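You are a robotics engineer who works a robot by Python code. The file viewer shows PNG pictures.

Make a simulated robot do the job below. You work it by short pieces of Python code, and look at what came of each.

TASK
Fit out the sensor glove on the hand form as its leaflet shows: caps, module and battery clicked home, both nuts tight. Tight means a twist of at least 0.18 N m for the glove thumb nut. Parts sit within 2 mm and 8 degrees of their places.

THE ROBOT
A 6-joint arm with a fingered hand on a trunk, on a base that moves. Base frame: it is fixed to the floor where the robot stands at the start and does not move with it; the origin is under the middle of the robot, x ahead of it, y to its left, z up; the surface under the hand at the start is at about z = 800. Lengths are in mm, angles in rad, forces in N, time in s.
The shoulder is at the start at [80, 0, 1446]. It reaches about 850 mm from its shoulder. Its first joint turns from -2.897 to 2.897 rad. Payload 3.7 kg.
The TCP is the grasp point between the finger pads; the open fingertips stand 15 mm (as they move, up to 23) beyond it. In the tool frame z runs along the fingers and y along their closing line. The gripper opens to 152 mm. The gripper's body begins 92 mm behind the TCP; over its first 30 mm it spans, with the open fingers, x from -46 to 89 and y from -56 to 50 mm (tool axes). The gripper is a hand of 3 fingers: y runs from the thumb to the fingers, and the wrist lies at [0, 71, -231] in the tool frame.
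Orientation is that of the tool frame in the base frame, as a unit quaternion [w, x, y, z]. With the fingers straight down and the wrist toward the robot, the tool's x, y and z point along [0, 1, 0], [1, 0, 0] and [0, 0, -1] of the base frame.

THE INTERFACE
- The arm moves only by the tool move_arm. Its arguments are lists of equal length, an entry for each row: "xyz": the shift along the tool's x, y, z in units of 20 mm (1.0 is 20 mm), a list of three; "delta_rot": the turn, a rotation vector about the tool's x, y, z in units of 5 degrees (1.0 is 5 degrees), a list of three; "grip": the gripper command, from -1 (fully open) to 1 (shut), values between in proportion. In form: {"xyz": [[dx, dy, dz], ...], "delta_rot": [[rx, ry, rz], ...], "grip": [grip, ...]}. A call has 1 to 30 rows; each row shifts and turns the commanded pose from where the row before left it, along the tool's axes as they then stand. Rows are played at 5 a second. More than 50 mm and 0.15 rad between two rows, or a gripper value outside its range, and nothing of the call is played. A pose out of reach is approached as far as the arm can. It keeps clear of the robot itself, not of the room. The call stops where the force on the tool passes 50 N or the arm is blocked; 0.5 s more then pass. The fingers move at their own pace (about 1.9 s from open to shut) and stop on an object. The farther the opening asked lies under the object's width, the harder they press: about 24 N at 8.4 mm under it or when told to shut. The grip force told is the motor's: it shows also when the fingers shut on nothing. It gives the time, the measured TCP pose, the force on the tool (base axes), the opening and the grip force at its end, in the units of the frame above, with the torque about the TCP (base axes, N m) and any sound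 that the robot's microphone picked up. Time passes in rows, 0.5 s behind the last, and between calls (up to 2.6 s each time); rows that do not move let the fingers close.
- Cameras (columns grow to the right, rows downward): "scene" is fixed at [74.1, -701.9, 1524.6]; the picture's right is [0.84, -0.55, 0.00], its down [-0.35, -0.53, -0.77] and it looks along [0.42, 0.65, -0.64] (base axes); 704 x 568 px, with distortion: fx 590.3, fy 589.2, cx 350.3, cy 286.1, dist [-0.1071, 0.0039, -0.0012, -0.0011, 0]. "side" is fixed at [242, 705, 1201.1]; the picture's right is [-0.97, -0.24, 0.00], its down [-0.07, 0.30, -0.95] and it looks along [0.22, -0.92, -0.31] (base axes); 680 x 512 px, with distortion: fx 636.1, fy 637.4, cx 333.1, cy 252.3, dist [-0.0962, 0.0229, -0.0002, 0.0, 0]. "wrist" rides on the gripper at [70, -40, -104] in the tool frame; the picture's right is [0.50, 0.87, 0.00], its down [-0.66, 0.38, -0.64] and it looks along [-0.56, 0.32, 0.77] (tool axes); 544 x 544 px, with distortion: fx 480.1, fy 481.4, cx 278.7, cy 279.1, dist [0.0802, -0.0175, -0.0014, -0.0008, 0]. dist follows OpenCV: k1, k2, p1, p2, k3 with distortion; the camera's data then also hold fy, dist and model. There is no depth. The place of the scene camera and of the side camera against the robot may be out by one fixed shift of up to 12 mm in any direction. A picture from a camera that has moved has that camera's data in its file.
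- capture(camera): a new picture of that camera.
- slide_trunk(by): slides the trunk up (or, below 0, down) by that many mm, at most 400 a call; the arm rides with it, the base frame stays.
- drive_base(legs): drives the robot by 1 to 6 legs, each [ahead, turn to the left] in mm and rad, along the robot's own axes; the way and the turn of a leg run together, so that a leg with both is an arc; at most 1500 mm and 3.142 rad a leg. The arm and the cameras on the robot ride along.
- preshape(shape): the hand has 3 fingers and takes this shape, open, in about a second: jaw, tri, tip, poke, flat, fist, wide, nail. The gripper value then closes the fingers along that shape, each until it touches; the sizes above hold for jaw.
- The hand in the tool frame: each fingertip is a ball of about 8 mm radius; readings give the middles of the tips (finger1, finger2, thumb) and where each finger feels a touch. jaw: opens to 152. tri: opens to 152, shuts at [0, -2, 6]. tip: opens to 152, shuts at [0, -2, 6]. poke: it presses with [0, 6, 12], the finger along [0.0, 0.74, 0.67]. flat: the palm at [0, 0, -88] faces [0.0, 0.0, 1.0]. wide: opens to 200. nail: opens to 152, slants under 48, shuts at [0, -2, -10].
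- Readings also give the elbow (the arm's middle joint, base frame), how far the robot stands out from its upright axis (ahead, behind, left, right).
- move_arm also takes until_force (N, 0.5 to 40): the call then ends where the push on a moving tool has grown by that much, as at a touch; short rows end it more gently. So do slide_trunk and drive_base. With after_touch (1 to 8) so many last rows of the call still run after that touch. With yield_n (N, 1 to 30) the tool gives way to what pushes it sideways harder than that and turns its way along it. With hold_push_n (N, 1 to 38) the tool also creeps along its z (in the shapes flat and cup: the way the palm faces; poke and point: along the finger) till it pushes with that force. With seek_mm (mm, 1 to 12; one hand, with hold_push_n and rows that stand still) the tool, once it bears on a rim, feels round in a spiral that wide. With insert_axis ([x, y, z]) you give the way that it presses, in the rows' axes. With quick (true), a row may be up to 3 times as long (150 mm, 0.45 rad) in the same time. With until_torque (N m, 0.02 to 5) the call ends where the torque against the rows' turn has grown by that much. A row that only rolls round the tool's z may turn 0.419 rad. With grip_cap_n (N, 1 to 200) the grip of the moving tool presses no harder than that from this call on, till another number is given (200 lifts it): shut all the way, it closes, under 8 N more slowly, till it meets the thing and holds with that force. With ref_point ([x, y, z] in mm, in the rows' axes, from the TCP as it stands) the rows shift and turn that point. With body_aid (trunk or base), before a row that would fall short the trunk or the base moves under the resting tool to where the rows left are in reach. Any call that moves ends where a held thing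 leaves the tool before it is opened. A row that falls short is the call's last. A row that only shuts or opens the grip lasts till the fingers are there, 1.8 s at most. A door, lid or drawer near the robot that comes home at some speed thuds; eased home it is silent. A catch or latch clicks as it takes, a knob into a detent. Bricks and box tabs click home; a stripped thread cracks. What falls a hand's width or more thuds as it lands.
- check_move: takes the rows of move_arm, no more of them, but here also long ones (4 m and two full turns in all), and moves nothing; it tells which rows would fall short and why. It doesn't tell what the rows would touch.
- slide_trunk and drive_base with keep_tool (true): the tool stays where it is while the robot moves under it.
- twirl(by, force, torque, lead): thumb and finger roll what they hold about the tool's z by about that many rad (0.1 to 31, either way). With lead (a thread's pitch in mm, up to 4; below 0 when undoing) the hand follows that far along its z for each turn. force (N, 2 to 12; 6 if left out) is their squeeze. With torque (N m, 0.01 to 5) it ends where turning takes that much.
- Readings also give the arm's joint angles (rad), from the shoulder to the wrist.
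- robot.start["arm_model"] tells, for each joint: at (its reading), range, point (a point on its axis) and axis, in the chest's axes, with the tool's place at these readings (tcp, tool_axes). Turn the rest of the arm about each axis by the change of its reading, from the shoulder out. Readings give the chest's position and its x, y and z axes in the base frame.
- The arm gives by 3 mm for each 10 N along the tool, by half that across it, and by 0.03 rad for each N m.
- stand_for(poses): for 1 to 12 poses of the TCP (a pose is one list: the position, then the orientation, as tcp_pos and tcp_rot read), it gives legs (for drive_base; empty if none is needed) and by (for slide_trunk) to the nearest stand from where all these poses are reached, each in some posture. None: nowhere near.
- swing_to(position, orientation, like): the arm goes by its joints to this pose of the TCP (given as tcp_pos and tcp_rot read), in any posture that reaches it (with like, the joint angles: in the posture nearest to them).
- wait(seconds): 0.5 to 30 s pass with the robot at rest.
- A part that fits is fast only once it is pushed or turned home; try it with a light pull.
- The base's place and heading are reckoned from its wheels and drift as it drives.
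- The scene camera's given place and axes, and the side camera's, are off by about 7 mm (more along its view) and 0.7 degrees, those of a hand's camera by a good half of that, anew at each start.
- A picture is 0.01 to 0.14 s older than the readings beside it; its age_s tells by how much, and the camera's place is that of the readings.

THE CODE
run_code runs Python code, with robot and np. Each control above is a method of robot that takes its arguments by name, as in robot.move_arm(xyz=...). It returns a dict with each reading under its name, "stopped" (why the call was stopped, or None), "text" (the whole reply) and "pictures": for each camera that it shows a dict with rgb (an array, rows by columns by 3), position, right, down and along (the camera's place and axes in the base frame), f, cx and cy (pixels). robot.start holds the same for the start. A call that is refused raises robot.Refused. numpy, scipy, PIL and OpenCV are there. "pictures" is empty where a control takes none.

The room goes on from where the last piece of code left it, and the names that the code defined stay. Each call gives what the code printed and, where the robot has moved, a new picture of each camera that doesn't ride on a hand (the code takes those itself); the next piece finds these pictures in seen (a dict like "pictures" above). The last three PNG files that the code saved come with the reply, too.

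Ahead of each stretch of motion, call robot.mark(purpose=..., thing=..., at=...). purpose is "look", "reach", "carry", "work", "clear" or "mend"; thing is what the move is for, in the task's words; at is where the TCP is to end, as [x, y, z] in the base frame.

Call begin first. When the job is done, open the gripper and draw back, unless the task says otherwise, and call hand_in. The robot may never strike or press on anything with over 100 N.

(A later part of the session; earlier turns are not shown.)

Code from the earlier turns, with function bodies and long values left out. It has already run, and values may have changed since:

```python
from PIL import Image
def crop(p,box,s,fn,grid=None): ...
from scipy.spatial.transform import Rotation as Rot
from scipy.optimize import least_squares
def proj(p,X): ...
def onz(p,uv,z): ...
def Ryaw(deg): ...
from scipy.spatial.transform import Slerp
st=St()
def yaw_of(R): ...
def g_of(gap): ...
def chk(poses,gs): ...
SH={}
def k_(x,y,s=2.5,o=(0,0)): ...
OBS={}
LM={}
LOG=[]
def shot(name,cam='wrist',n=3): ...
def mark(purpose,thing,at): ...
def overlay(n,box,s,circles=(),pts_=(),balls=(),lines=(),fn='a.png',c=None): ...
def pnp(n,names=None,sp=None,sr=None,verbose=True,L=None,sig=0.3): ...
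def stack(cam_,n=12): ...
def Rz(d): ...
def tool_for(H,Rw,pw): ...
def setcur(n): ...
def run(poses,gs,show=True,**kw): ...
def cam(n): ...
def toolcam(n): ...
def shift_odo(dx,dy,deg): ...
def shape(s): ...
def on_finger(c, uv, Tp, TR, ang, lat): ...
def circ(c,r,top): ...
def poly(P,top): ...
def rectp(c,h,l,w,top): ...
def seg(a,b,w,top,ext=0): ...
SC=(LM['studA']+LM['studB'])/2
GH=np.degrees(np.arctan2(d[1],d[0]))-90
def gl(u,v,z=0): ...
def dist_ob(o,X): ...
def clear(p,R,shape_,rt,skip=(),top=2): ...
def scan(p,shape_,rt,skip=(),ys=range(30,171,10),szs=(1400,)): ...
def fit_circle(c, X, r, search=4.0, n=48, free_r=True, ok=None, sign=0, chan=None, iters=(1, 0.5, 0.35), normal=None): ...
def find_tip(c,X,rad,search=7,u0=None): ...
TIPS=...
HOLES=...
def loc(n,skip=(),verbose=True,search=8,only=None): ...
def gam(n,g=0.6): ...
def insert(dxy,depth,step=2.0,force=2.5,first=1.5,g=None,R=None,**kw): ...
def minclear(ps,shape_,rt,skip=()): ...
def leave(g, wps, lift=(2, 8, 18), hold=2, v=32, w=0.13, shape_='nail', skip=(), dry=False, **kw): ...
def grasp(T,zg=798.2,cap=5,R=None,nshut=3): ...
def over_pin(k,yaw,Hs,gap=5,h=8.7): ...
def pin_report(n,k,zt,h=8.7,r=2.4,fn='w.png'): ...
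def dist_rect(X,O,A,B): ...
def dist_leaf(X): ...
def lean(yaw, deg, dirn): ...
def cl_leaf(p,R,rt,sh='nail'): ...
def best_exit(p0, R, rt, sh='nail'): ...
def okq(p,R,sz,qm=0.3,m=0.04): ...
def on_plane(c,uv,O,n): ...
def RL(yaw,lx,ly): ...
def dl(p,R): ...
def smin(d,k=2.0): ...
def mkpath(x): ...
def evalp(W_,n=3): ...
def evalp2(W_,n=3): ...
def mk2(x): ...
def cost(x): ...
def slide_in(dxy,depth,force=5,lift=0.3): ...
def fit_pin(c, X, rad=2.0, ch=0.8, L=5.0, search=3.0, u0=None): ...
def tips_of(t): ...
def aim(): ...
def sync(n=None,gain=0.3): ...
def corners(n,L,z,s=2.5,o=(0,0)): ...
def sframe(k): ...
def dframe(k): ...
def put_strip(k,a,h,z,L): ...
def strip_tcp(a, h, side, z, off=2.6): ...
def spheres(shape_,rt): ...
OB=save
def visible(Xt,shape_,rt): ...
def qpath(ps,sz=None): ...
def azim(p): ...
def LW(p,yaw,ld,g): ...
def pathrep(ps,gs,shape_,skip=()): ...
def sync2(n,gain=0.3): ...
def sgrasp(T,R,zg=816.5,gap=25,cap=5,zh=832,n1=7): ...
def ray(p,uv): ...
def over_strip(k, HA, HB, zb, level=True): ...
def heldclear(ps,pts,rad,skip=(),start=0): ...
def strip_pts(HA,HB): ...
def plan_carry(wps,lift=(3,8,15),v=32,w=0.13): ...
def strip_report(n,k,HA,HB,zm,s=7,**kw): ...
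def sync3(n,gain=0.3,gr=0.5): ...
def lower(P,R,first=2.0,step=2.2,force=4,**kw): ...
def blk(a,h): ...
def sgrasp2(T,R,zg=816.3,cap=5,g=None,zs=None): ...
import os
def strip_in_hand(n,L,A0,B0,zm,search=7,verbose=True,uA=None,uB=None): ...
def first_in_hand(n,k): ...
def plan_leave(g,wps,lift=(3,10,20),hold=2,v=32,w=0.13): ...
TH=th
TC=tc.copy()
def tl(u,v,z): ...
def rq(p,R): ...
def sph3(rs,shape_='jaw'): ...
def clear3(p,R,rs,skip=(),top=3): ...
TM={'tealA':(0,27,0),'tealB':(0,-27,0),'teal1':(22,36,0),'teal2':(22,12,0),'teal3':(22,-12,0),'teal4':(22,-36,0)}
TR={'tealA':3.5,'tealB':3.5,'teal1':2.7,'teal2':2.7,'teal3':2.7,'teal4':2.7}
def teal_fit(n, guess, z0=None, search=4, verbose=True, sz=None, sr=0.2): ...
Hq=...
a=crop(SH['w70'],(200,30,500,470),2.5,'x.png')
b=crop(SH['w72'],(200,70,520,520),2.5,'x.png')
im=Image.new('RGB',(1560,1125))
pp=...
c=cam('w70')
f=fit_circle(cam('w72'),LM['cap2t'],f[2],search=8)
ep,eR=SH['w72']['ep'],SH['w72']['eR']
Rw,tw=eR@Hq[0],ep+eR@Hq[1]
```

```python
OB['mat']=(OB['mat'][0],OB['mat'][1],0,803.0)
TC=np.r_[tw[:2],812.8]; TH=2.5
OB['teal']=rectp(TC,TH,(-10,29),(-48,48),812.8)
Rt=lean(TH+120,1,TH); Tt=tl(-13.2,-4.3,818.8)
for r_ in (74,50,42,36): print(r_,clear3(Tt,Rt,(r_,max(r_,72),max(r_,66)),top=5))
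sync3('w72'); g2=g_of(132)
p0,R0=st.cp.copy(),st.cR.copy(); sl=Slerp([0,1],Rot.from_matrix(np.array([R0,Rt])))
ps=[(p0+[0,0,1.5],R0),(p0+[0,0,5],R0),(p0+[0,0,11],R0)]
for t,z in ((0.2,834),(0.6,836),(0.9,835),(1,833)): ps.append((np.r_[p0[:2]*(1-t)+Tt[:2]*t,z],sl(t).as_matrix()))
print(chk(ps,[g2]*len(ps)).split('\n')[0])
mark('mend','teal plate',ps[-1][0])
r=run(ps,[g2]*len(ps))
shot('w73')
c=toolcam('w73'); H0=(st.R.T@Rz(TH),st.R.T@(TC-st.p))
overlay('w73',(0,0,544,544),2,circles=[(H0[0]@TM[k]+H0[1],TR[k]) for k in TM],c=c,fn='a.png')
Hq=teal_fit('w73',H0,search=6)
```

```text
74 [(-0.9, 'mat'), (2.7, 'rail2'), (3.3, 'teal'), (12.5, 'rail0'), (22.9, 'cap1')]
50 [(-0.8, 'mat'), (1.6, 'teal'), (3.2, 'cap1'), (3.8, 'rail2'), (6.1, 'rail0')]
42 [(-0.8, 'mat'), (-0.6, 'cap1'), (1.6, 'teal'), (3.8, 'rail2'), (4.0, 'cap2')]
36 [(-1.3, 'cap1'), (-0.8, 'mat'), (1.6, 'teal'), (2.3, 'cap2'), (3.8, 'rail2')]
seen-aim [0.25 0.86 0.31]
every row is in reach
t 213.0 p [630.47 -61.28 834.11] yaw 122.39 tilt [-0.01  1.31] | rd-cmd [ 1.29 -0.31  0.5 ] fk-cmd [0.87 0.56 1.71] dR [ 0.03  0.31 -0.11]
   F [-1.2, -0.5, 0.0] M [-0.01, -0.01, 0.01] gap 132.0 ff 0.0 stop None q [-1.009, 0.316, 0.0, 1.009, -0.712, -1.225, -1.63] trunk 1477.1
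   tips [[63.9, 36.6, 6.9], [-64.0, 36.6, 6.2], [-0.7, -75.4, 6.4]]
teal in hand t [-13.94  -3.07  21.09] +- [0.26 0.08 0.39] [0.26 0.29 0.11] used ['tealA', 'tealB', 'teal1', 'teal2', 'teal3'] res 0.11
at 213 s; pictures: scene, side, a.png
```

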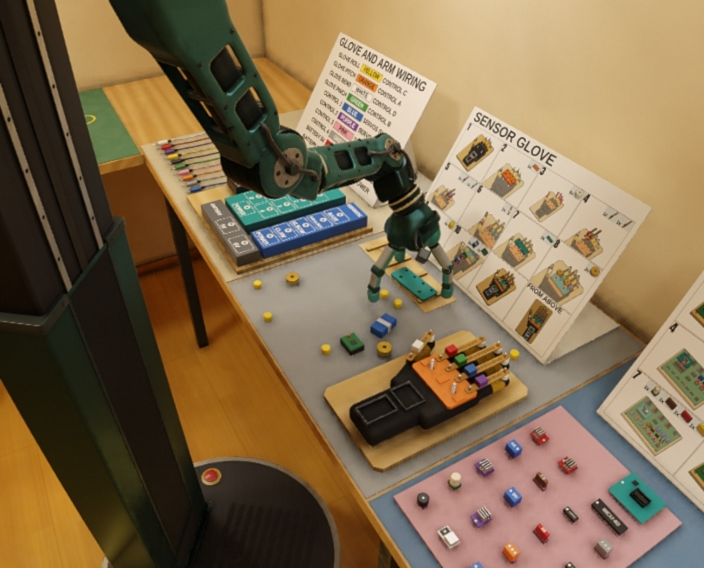

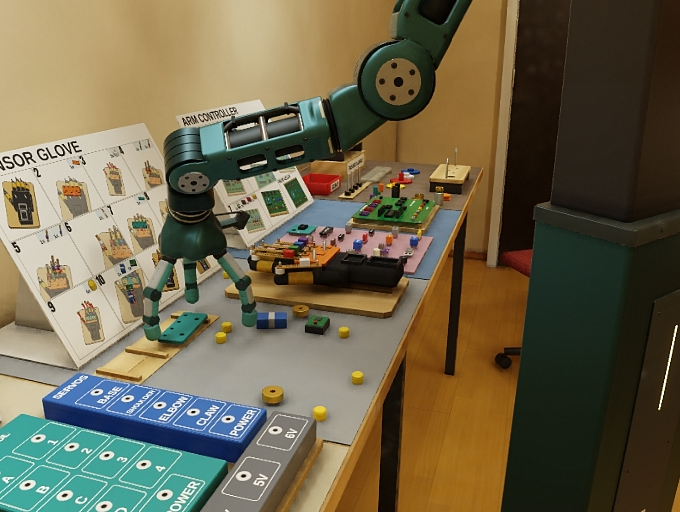

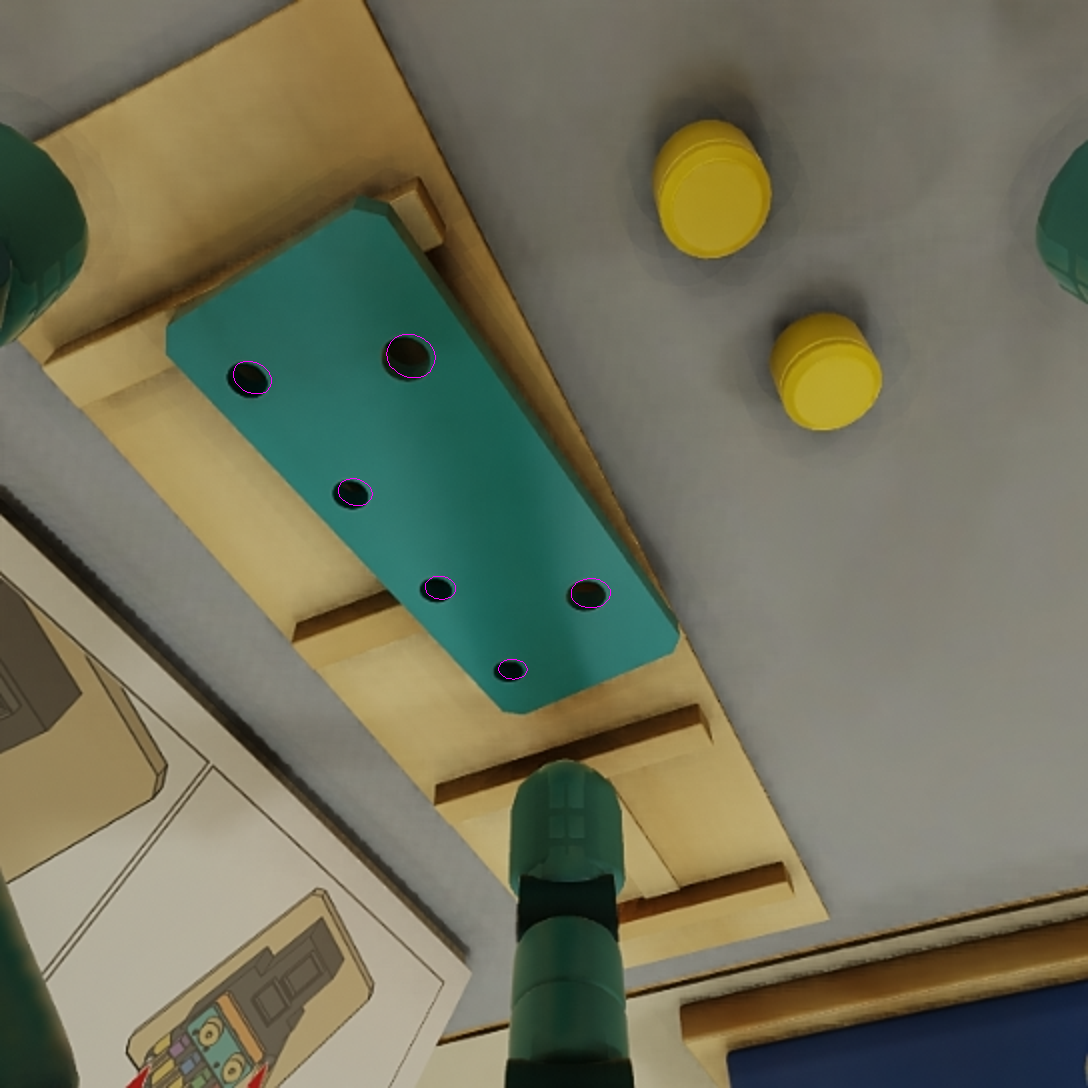

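```python
pt=-Hq[0].T@Hq[1]; print('tcp in plate',pt, 'yaw rel',yaw_of(Hq[0].T))
Rp=Rz(TH); ep=TC+Rp@pt; ep[2]=0.5*(ep[2]+st.p[2]-0.5); SH['w73']['ep']=ep; SH['w73']['eR']=st.R.copy(); print(ep,st.p)
c=cam('w73')
for k in ('cap1','cap2'):
    f=fit_circle(c,LM[k],6.0,search=4); print(k,f[1],f[2:],Rz(-TH)@(f[1]-TC))
sync3('w73')
Tt=tl(-13.0,-4.4,818.9)
ps=[(np.r_[Tt[:2],z],Rt) for z in (830,825,821.5,819.6,818.9)]; gs=[st.g]*len(ps)
ps+=[ps[-1]]*3; gs+=[1]*3
mark('mend','teal plate',Tt)
r=run(ps,gs,grip_cap_n=8)
shot('w74'); crop(SH['w74'],(0,0,544,544),2,'a.png')
```

```text
tcp in plate [-13.08  -4.23  21.44] yaw rel 119.93493392155952
[629.51 -61.33 833.92] [630.47 -61.28 834.11]
cap1 [589.79 -47.   810.06] (np.float64(7.438578471300086), np.float64(0.9166666666666666)) [-52.14  11.82  -2.74]
cap2 [595.1  -81.45 809.98] (np.float64(6.062468363261227), np.float64(0.4791666666666667)) [-48.34 -22.83  -2.82]
seen-aim [0.28 0.23 0.5 ]
t 216.2 p [630.41 -62.01 818.74] yaw 122.25 tilt [-0.01  1.31] | rd-cmd [ 0.48 -0.31 -0.2 ] fk-cmd [ 1.13 -0.71 -0.12] dR [ 0.03  0.31 -0.25]
   F [0.3, 0.8, 0.6] M [0.0, -0.03, -0.01] gap 104.3 ff 0.0 stop None q [-1.005, 0.347, 0.0, 0.894, -0.733, -1.162, -1.573] trunk 1477.0
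   tips [[46.4, 27.4, 5.5], [-52.6, 30.8, 6.0], [-0.6, -68.2, 6.1]]
   >> mean force: [-0.18, 0.32, 0.23]
at 216 s; pictures: scene, side, a.png
```

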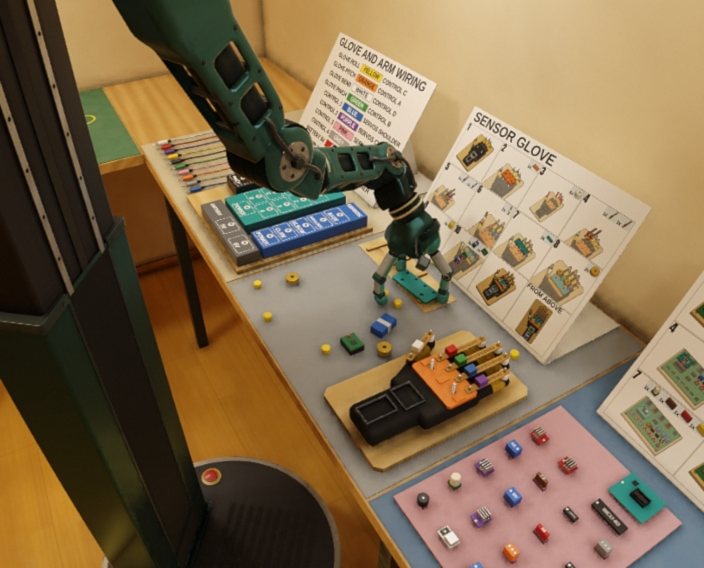

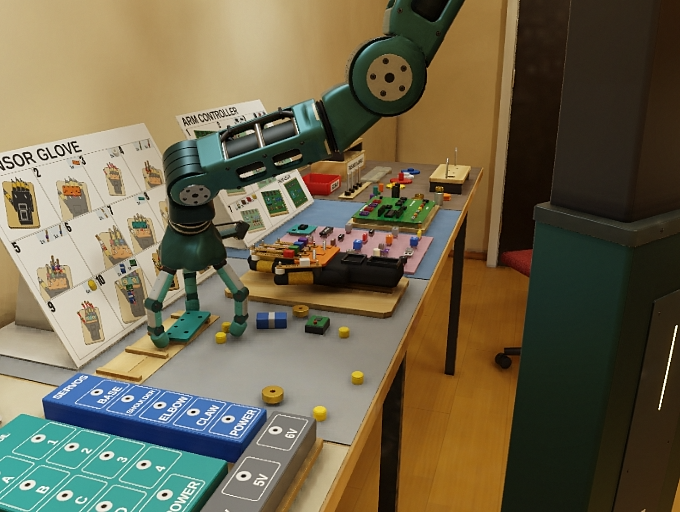

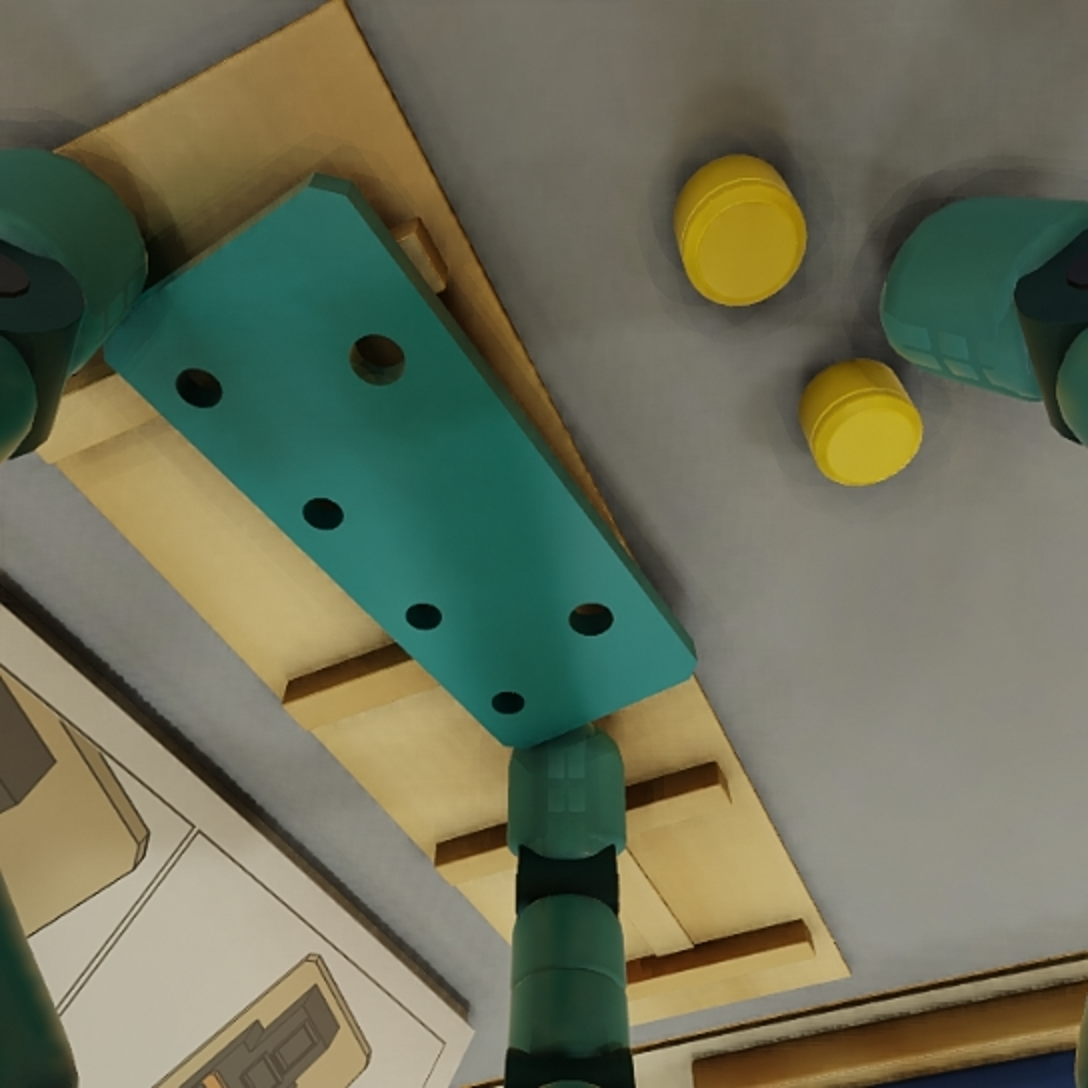

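```python
Hq=teal_fit('w74',{'tealB':(377,359),'tealA':(591,619),'teal4':(198,387),'teal3':(323,513),'teal2':(423,616),'teal1':(508,702)},z0=6)
for t_ in SH['w74']['tips']: print('tip in plate frame',Hq[0].T@(t_-Hq[1]))
r=run([(st.cp,st.cR)]*5,[1]*5)
shot('w75'); crop(SH['w75'],(0,0,544,544),2,'a.png')
Hq=teal_fit('w75',Hq,search=6)
for t_ in SH['w75']['tips']: print('tip in plate frame',Hq[0].T@(t_-Hq[1]))
```

```text
teal in hand t [-6.28 -7.75  4.96] +- [0.29 0.08 0.43] [0.33 0.28 0.12] used ['tealA', 'tealB', 'teal1', 'teal2'] res 0.15
tip in plate frame [-63.06   5.76   0.83]
tip in plate frame [22.3  55.98 -1.26]
tip in plate frame [ 23.82 -55.83  -1.92]
t 217.7 p [630.41 -62.01 818.74] yaw 122.25 tilt [-0.01  1.31] | rd-cmd [ 0.48 -0.31 -0.2 ] fk-cmd [ 1.13 -0.71 -0.12] dR [ 0.03  0.31 -0.25]
   F [0.4, 0.1, -0.1] M [-0.01, -0.01, -0.02] gap 90.9 ff 0.0 stop None q [-1.005, 0.347, 0.0, 0.894, -0.733, -1.162, -1.573] trunk 1477.0
   tips [[28.1, 16.1, 6.0], [-52.6, 30.8, 6.0], [-0.6, -68.2, 6.1]]
   >> mean force: [0.11, -0.25, -0.22]
teal in hand t [-6.51 -7.76  5.45] +- [0.29 0.08 0.43] [0.33 0.28 0.12] used ['tealA', 'tealB', 'teal1', 'teal2'] res 0.15
tip in plate frame [-41.79   4.54   0.5 ]
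tip in plate frame [22.21 55.83 -1.17]
tip in plate frame [ 23.5  -55.99  -1.19]
at 218 s; pictures: scene, side, a.png
```

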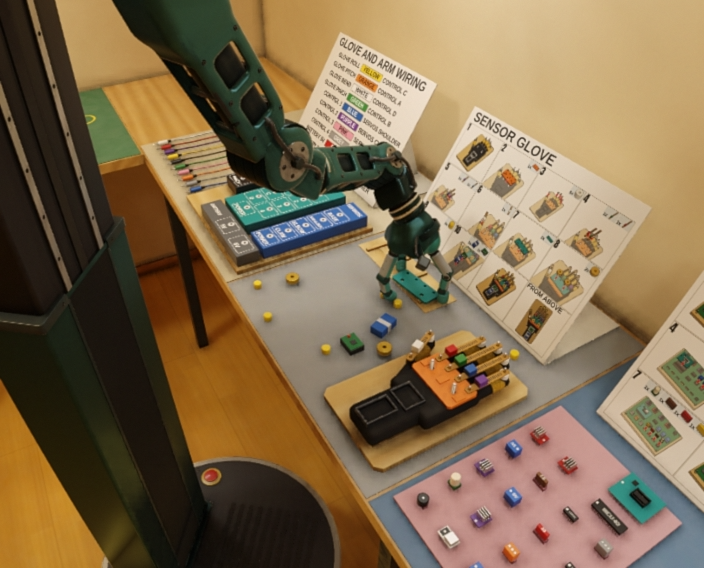

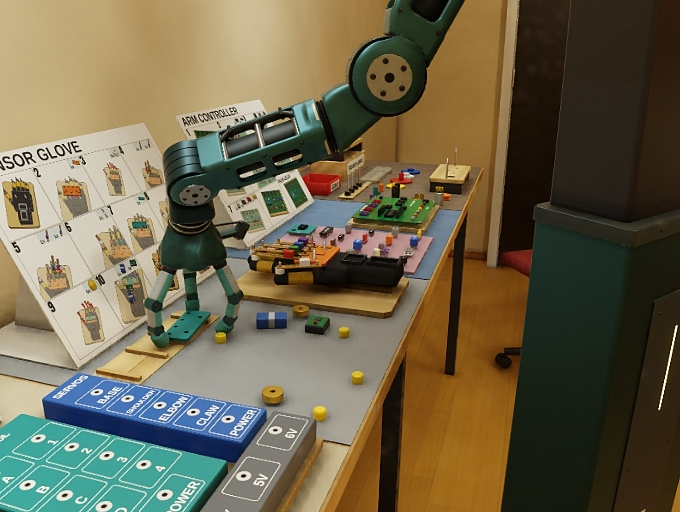

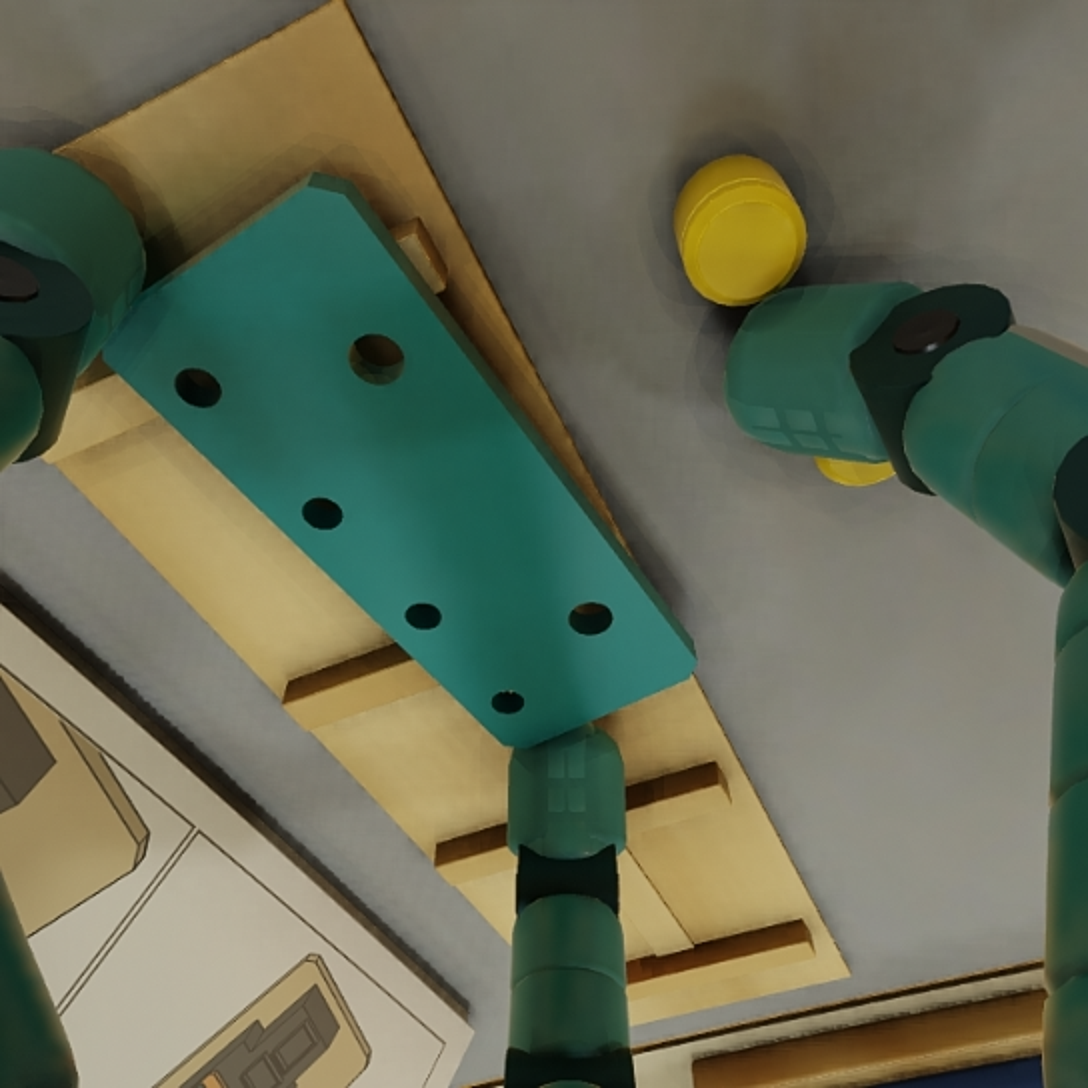

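```python
r=run([(st.cp,st.cR)]*10,[1]*10)
shot('w76'); crop(SH['w76'],(0,0,544,544),2,'a.png')
Hq=teal_fit('w76',Hq,search=6)
for t_ in SH['w76']['tips']: print('tip in plate frame',Hq[0].T@(t_-Hq[1]))
```

```text
t 220.2 p [630.58 -61.93 818.97] yaw 122.25 tilt [-0.01  1.31] | rd-cmd [ 0.58 -0.21 -0.1 ] fk-cmd [ 1.39 -0.66  0.24] dR [ 0.03  0.31 -0.25]
   F [-0.2, -0.4, 1.1] M [0.04, -0.05, 0.0] gap 76.7 ff 7.9 stop None q [-1.005, 0.347, 0.0, 0.895, -0.733, -1.162, -1.574] trunk 1477.1
   tips [[4.1, 2.2, 4.5], [-53.5, 30.0, 5.8], [-0.1, -63.4, 5.7]]
   >> mean force: [0.12, 0.0, 0.28]
   >> touch: [[-1.3, -1.1, 3.5], [-50.3, 25.0, 5.4], [-3.0, -58.2, 5.1]]
teal in hand t [-9.05 -6.44  3.91] +- [0.13 0.03 0.18] [0.16 0.2  0.09] used ['tealA', 'tealB', 'teal1', 'teal2', 'teal3', 'teal4'] res 0.21
tip in plate frame [-15.68   0.99  -1.05]
tip in plate frame [20.59 53.69 -0.89]
tip in plate frame [ 20.51 -53.89  -1.57]
at 220 s; pictures: scene, side, a.png
```

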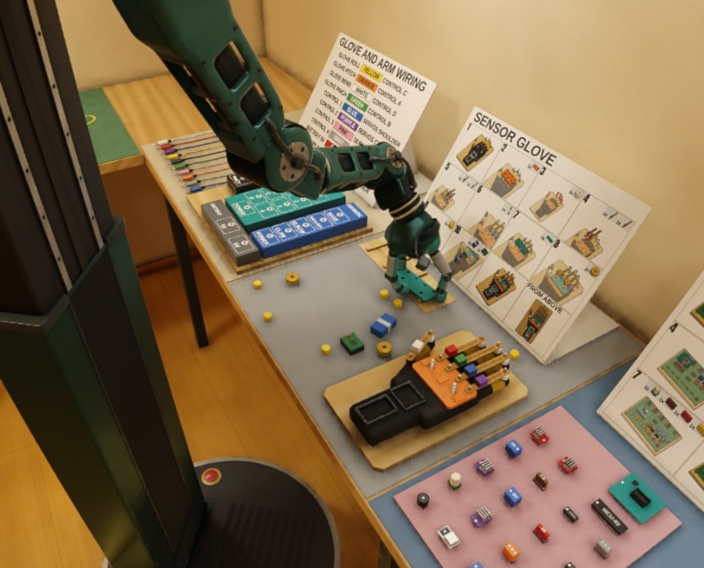

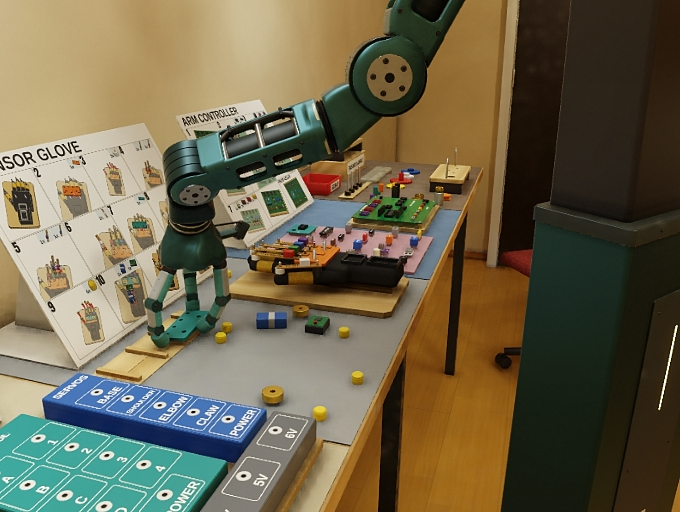

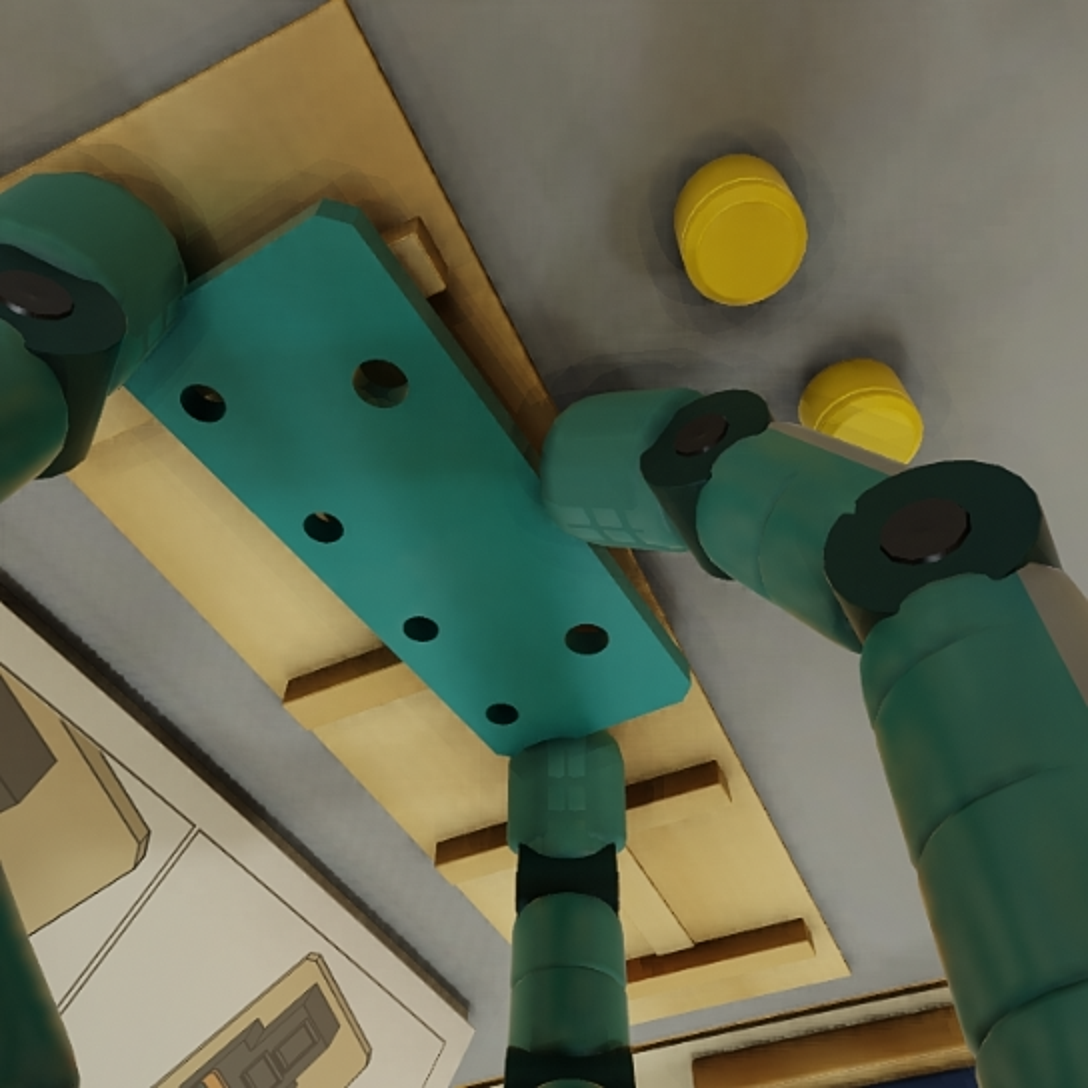

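```python
OB.pop('teal')
SH['w76']['ep']=st.p-[0.3,0,0.3]; SH['w76']['eR']=st.R.copy(); sync3('w76')
def over_teal(Hq,ztop,duv=(0,0),dyaw=0,pitch=0):
    Rw=Rz(GH+dyaw)@Rot.from_euler('y',pitch,degrees=True).as_matrix(); return tool_for(Hq,Rw,gl(duv[0],duv[1],ztop))
P,R=over_teal(Hq,883); print(P,yaw_of(R),Rot.from_matrix(R@Ryaw(yaw_of(R)).T).as_rotvec(degrees=True))
rs=np.linalg.norm(SH['w76']['tips'][:,:2],axis=1)
for z in (883,875,868,866,864,862): 
    P_,R_=over_teal(Hq,z); print(z,clear3(P_,R_,rs,top=4))
tp=np.array([Hq[0]@[u,v,-4]+Hq[1] for u in np.linspace(-10,29,7) for v in np.linspace(-48,48,17)])
wps=[(np.array((612,-100,868.)),R,1),(P+[25,75,18],R,1),(P+[0,5,9],R,1),(P,R,1)]
ps,gs=plan_carry(wps,lift=(2,7,15),v=28); t=chk(ps,gs).split('\n')[0]; print(t,len(ps)); cl=[clear3(p,R_,rs,top=1)[0] for p,R_ in ps]; print(cl); hc=heldclear(ps,tp,0); print(hc)
if t.startswith('every') and min(hc[3:])[0]>3 and min(cl[3:])[0]>3:
    mark('carry','teal plate',P)
    r=run(ps,gs)
    shot('w77'); loc('w77',skip=('gp1','gp2','gp3','gp4')); Hq=teal_fit('w77',Hq,search=4)
    overlay('w77',(0,0,544,544),2,pts_=[LM[k] for k in TIPS],fn='a.png')
```

```text
seen-aim [ 0.91 -0.29  0.17]
[ 500.73 -297.31  886.59] 116.12713652522919 [ 0.3  -1.72  0.01]
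883 [(9.4, 'b_white'), (12.9, 'orange'), (13.3, 'b_purple'), (14.1, 'b_red')]
875 [(4.8, 'b_white'), (4.9, 'orange'), (9.7, 'gp4'), (10.0, 'b_purple')]
868 [(-2.1, 'orange'), (3.3, 'b_white'), (3.4, 'palm'), (6.4, 's_purple')]
866 [(-4.1, 'orange'), (1.4, 'palm'), (2.5, 'b_white'), (5.4, 's_purple')]
864 [(-6.1, 'orange'), (-0.6, 'palm'), (1.9, 'b_white'), (4.6, 's_red')]
862 [(-8.1, 'orange'), (-2.6, 'palm'), (1.7, 'b_white'), (4.0, 's_red')]
every row is in reach 16
[(0.9, 'mat'), (5.9, 'mat'), (13.0, 'rail0'), (20.9, 'mat'), (29.2, 'cap2'), (42.7, 'cap2'), (53.9, 'batt'), (48.0, 'sptt'), (34.9, 'pin_thumbtip'), (25.7, 'b_red'), (20.0, 'b_red'), (20.3, 'b_white'), (19.9, 'studA'), (14.5, 'studA'), (14.6, 'b_white'), (9.4, 'b_white')]
[(2.2, 'rail1'), (7.2, 'rail1'), (15.2, 'rail1'), (22.3, 'rail1'), (37.0, 'rail1'), (50.9, 'cap2'), (55.8, 'thumb'), (36.7, 's_white'), (22.5, 'pin_thumbtip'), (26.1, 'pin_thumbtip'), (28.3, 'b_red'), (24.1, 'studA'), (22.0, 'studA'), (18.4, 'studA'), (13.9, 'studB'), (5.4, 'studB')]
t 223.9 p [ 500.92 -298.21  885.21] yaw 116.69 tilt [ 0.25 -1.59] | rd-cmd [ 0.08 -0.74 -1.99] fk-cmd [ 0.28 -1.06 -0.77] dR [-0.07  0.13  0.56]
   F [0.1, 0.1, 0.1] M [-0.01, -0.02, 0.01] gap 75.0 ff 7.7 stop None q [-0.229, -0.103, 0.0, 1.737, -0.428, -1.058, -2.407] trunk 1477.1
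   tips [[3.8, 1.8, 5.4], [-53.5, 30.0, 5.8], [0.1, -63.2, 5.0]]
   >> touch: [[-0.7, -0.8, 5.2], [-50.5, 25.1, 5.8], [-3.0, -58.1, 3.7]]
w77 pose [ 501.23 -298.82  885.05] yaw 116.66 d [ 0.31 -0.61 -0.16] [ 0.03 -0.15 -0.02] | ep-cmd [ 0.49 -1.51 -1.54] rms 0.21 []
   used ['f1', 'f2', 'thumbbase', 'nut1']
teal in hand t [-9.05 -6.5   3.9 ] +- [0.13 0.03 0.18] [0.16 0.2  0.09] used ['tealA', 'tealB', 'teal1', 'teal2', 'teal3', 'teal4'] res 0.27
at 224 s; pictures: scene, side, a.png
```

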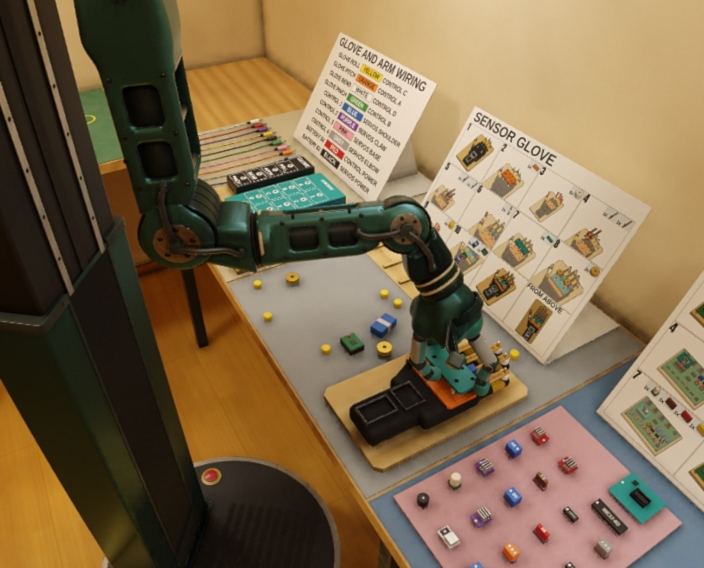

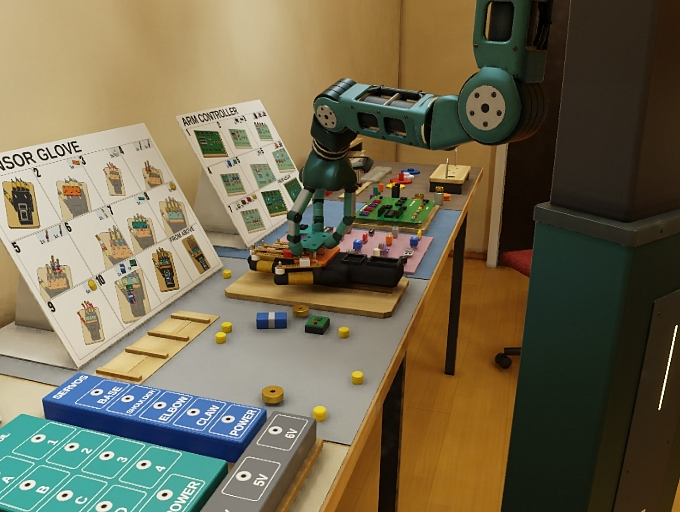

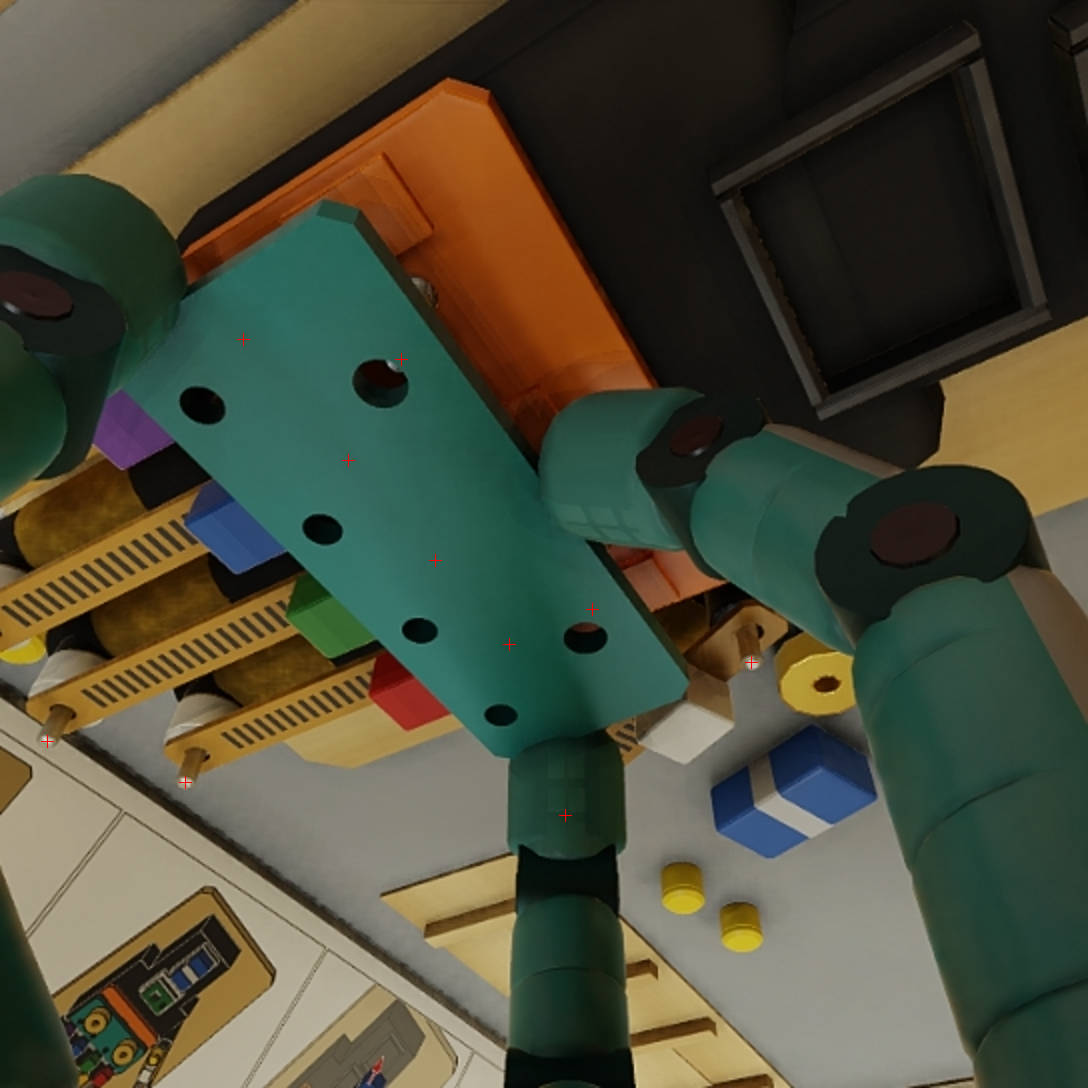

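```python
def teal_rep(n,Hq):
    ep,eR=SH[n]['ep'],SH[n]['eR']; Rw,tw=eR@Hq[0],ep+eR@Hq[1]
    print('plate in glove',Rz(-GH)@(tw-np.r_[SC[:2],0]),Rot.from_matrix(Rz(-GH)@Rw).as_euler('xyz',degrees=True))
teal_rep('w77',Hq)
sync3('w77')
P,R=over_teal(Hq,873.5,duv=(0.1,-0.1)); print(P-st.cp)
mark('carry','teal plate',P)
r=lower(P,R,first=1.0,step=1.8)
shot('w78'); loc('w78',skip=('gp1','gp2','gp3','gp4','studA','studB')); Hq2=teal_fit('w78',Hq,search=3); teal_rep('w78',Hq2)
overlay('w78',(40,80,400,400),3,pts_=[LM[k] for k in TIPS],fn='a.png')
```

```text
plate in glove [  0.62  -1.43 881.48] [-0.34 -1.27  0.35]
seen-aim [-0.59 -1.19 -1.26]
[-0.76  0.56 -8.61]
t 225.6 p [ 502.32 -297.35  877.48] yaw 116.22 tilt [ 0.55 -0.35] | rd-cmd [ 1.85  0.45 -0.93] fk-cmd [ 1.04 -0.3   1.24] dR [-0.14  0.15 -0.09]
   F [-0.2, 0.3, 0.1] M [-0.02, 0.01, 0.01] gap 75.4 ff 8.2 stop None q [-0.239, -0.084, 0.0, 1.695, -0.443, -1.065, -2.389] trunk 1477.0
   tips [[3.8, 1.8, 5.4], [-53.5, 30.0, 5.8], [0.5, -63.2, 5.7]]
   >> touch: [[-0.7, -0.9, 5.3], [-50.0, 24.6, 6.0], [-2.6, -57.8, 3.8]]
w78 pose [ 501.38 -297.76  877.6 ] yaw 116.29 d [-0.94 -0.4   0.12] [ 0.03 -0.08  0.07] | ep-cmd [ 0.5  -0.33  0.28] rms 0.19 []
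   used ['f1', 'f2', 'thumbbase', 'nut1']
teal in hand t [-9.5  -6.45  4.44] +- [0.22 0.06 0.31] [0.21 0.24 0.1 ] used ['tealA', 'tealB', 'teal1', 'teal2', 'teal3'] res 0.33
plate in glove [  0.99  -0.13 873.23] [0.26 0.41 0.17]
at 226 s; pictures: scene, side, a.png
```

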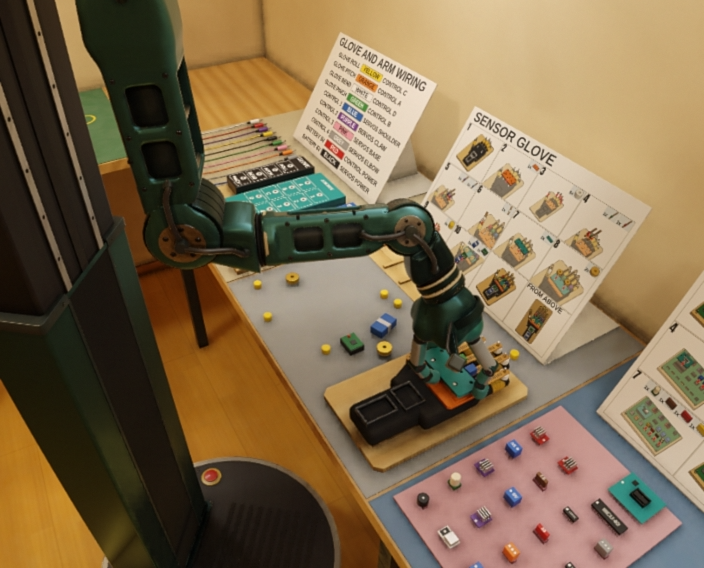

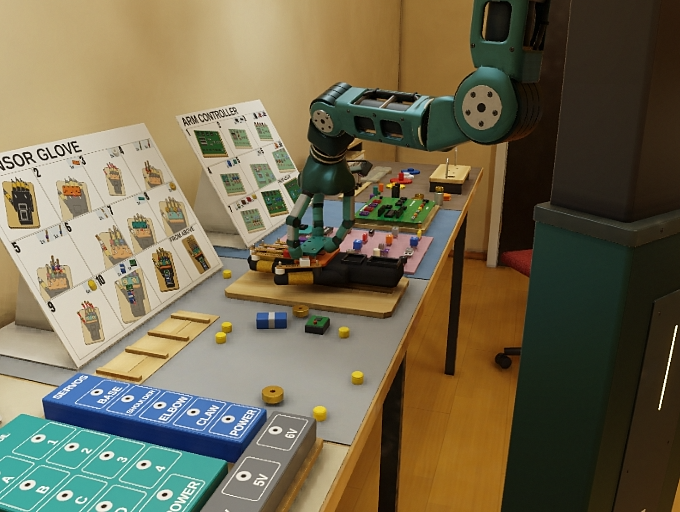

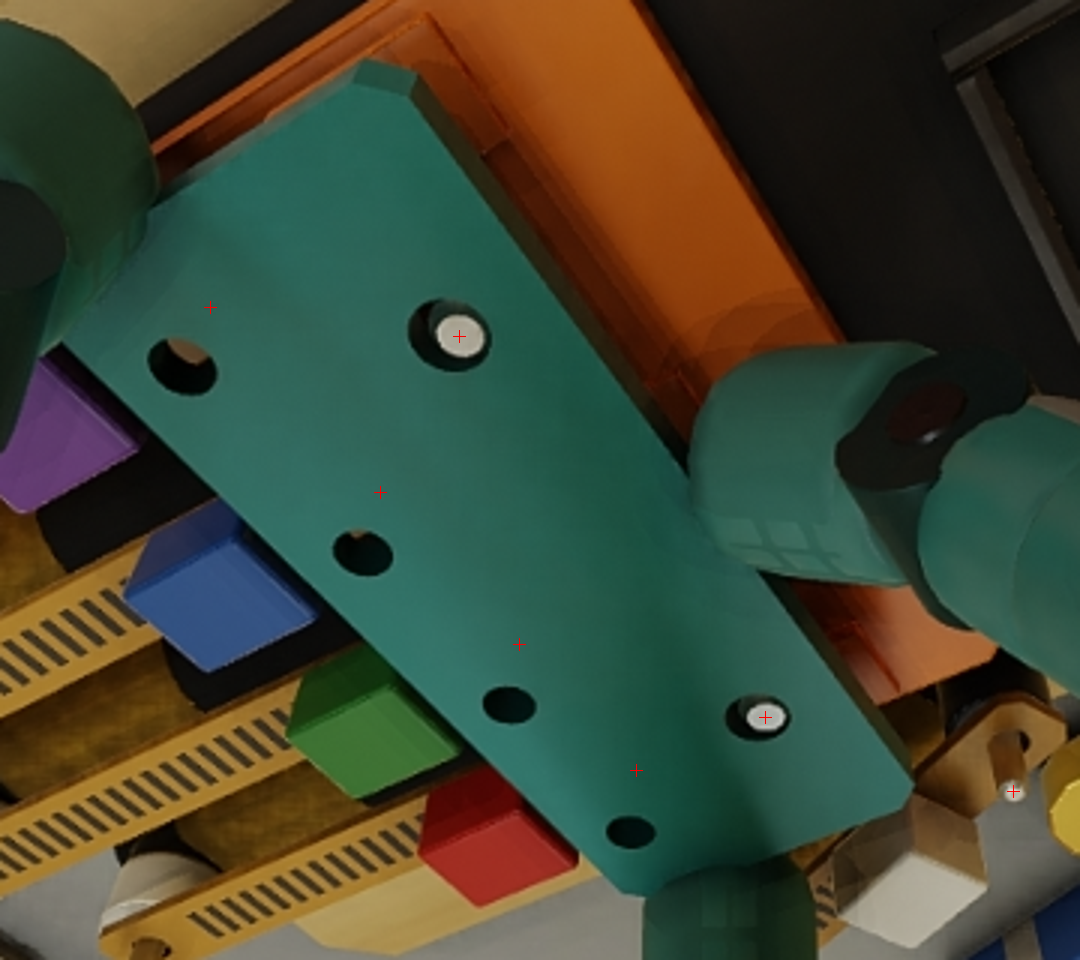

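```python
sync3('w78')
P,R=over_teal(Hq,865.6,duv=(0.1,-0.4)); print(P-st.cp)
mark('carry','teal plate',P)
r=lower(P,R,first=1.5,step=1.7)
shot('w79'); loc('w79',skip=('gp1','gp2','gp3','gp4')); Hq2=teal_fit('w79',Hq,search=3); teal_rep('w79',Hq2)
overlay('w79',(40,0,544,400),2.7,pts_=[LM[k] for k in TIPS],fn='a.png')
```

```text
seen-aim [ 0.2  -0.68 -0.11]
[-0.38 -0.44 -8.26]
t 227.1 p [ 500.28 -297.91  871.2 ] yaw 116.22 tilt [ 0.55 -0.35] | rd-cmd [-0.14 -0.33  1.57] fk-cmd [-1.02 -0.03  1.97] dR [-0.14  0.15 -0.09]
   F [-0.9, 0.1, 2.5] M [0.02, 0.03, 0.01] gap 75.4 ff 8.3 stop None q [-0.237, -0.086, 0.0, 1.669, -0.45, -1.04, -2.379] trunk 1477.2
   tips [[3.8, 1.8, 5.4], [-53.5, 30.0, 5.8], [0.5, -63.2, 5.7]]
   >> touch: [[1.4, -1.0, 8.3], [-49.9, 25.3, 6.2], [-3.0, -59.1, 4.8]]
w79 pose [ 499.85 -297.51  870.86] yaw 116.25 d [-0.43  0.4  -0.33] [-0.01 -0.02  0.03] | ep-cmd [-1.01  0.22  1.44] rms 0.16 []
   used ['f1', 'thumbbase', 'studA', 'studB', 'nut1']
teal in hand t [-9.23 -6.57  3.83] +- [0.27 0.08 0.34] [0.32 0.29 0.21] used ['tealA', 'teal1', 'teal2', 'teal3'] res 0.1
plate in glove [ -0.73  -0.24 867.09] [-0.05  0.42  0.02]
at 227 s; pictures: scene, side, a.png
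```

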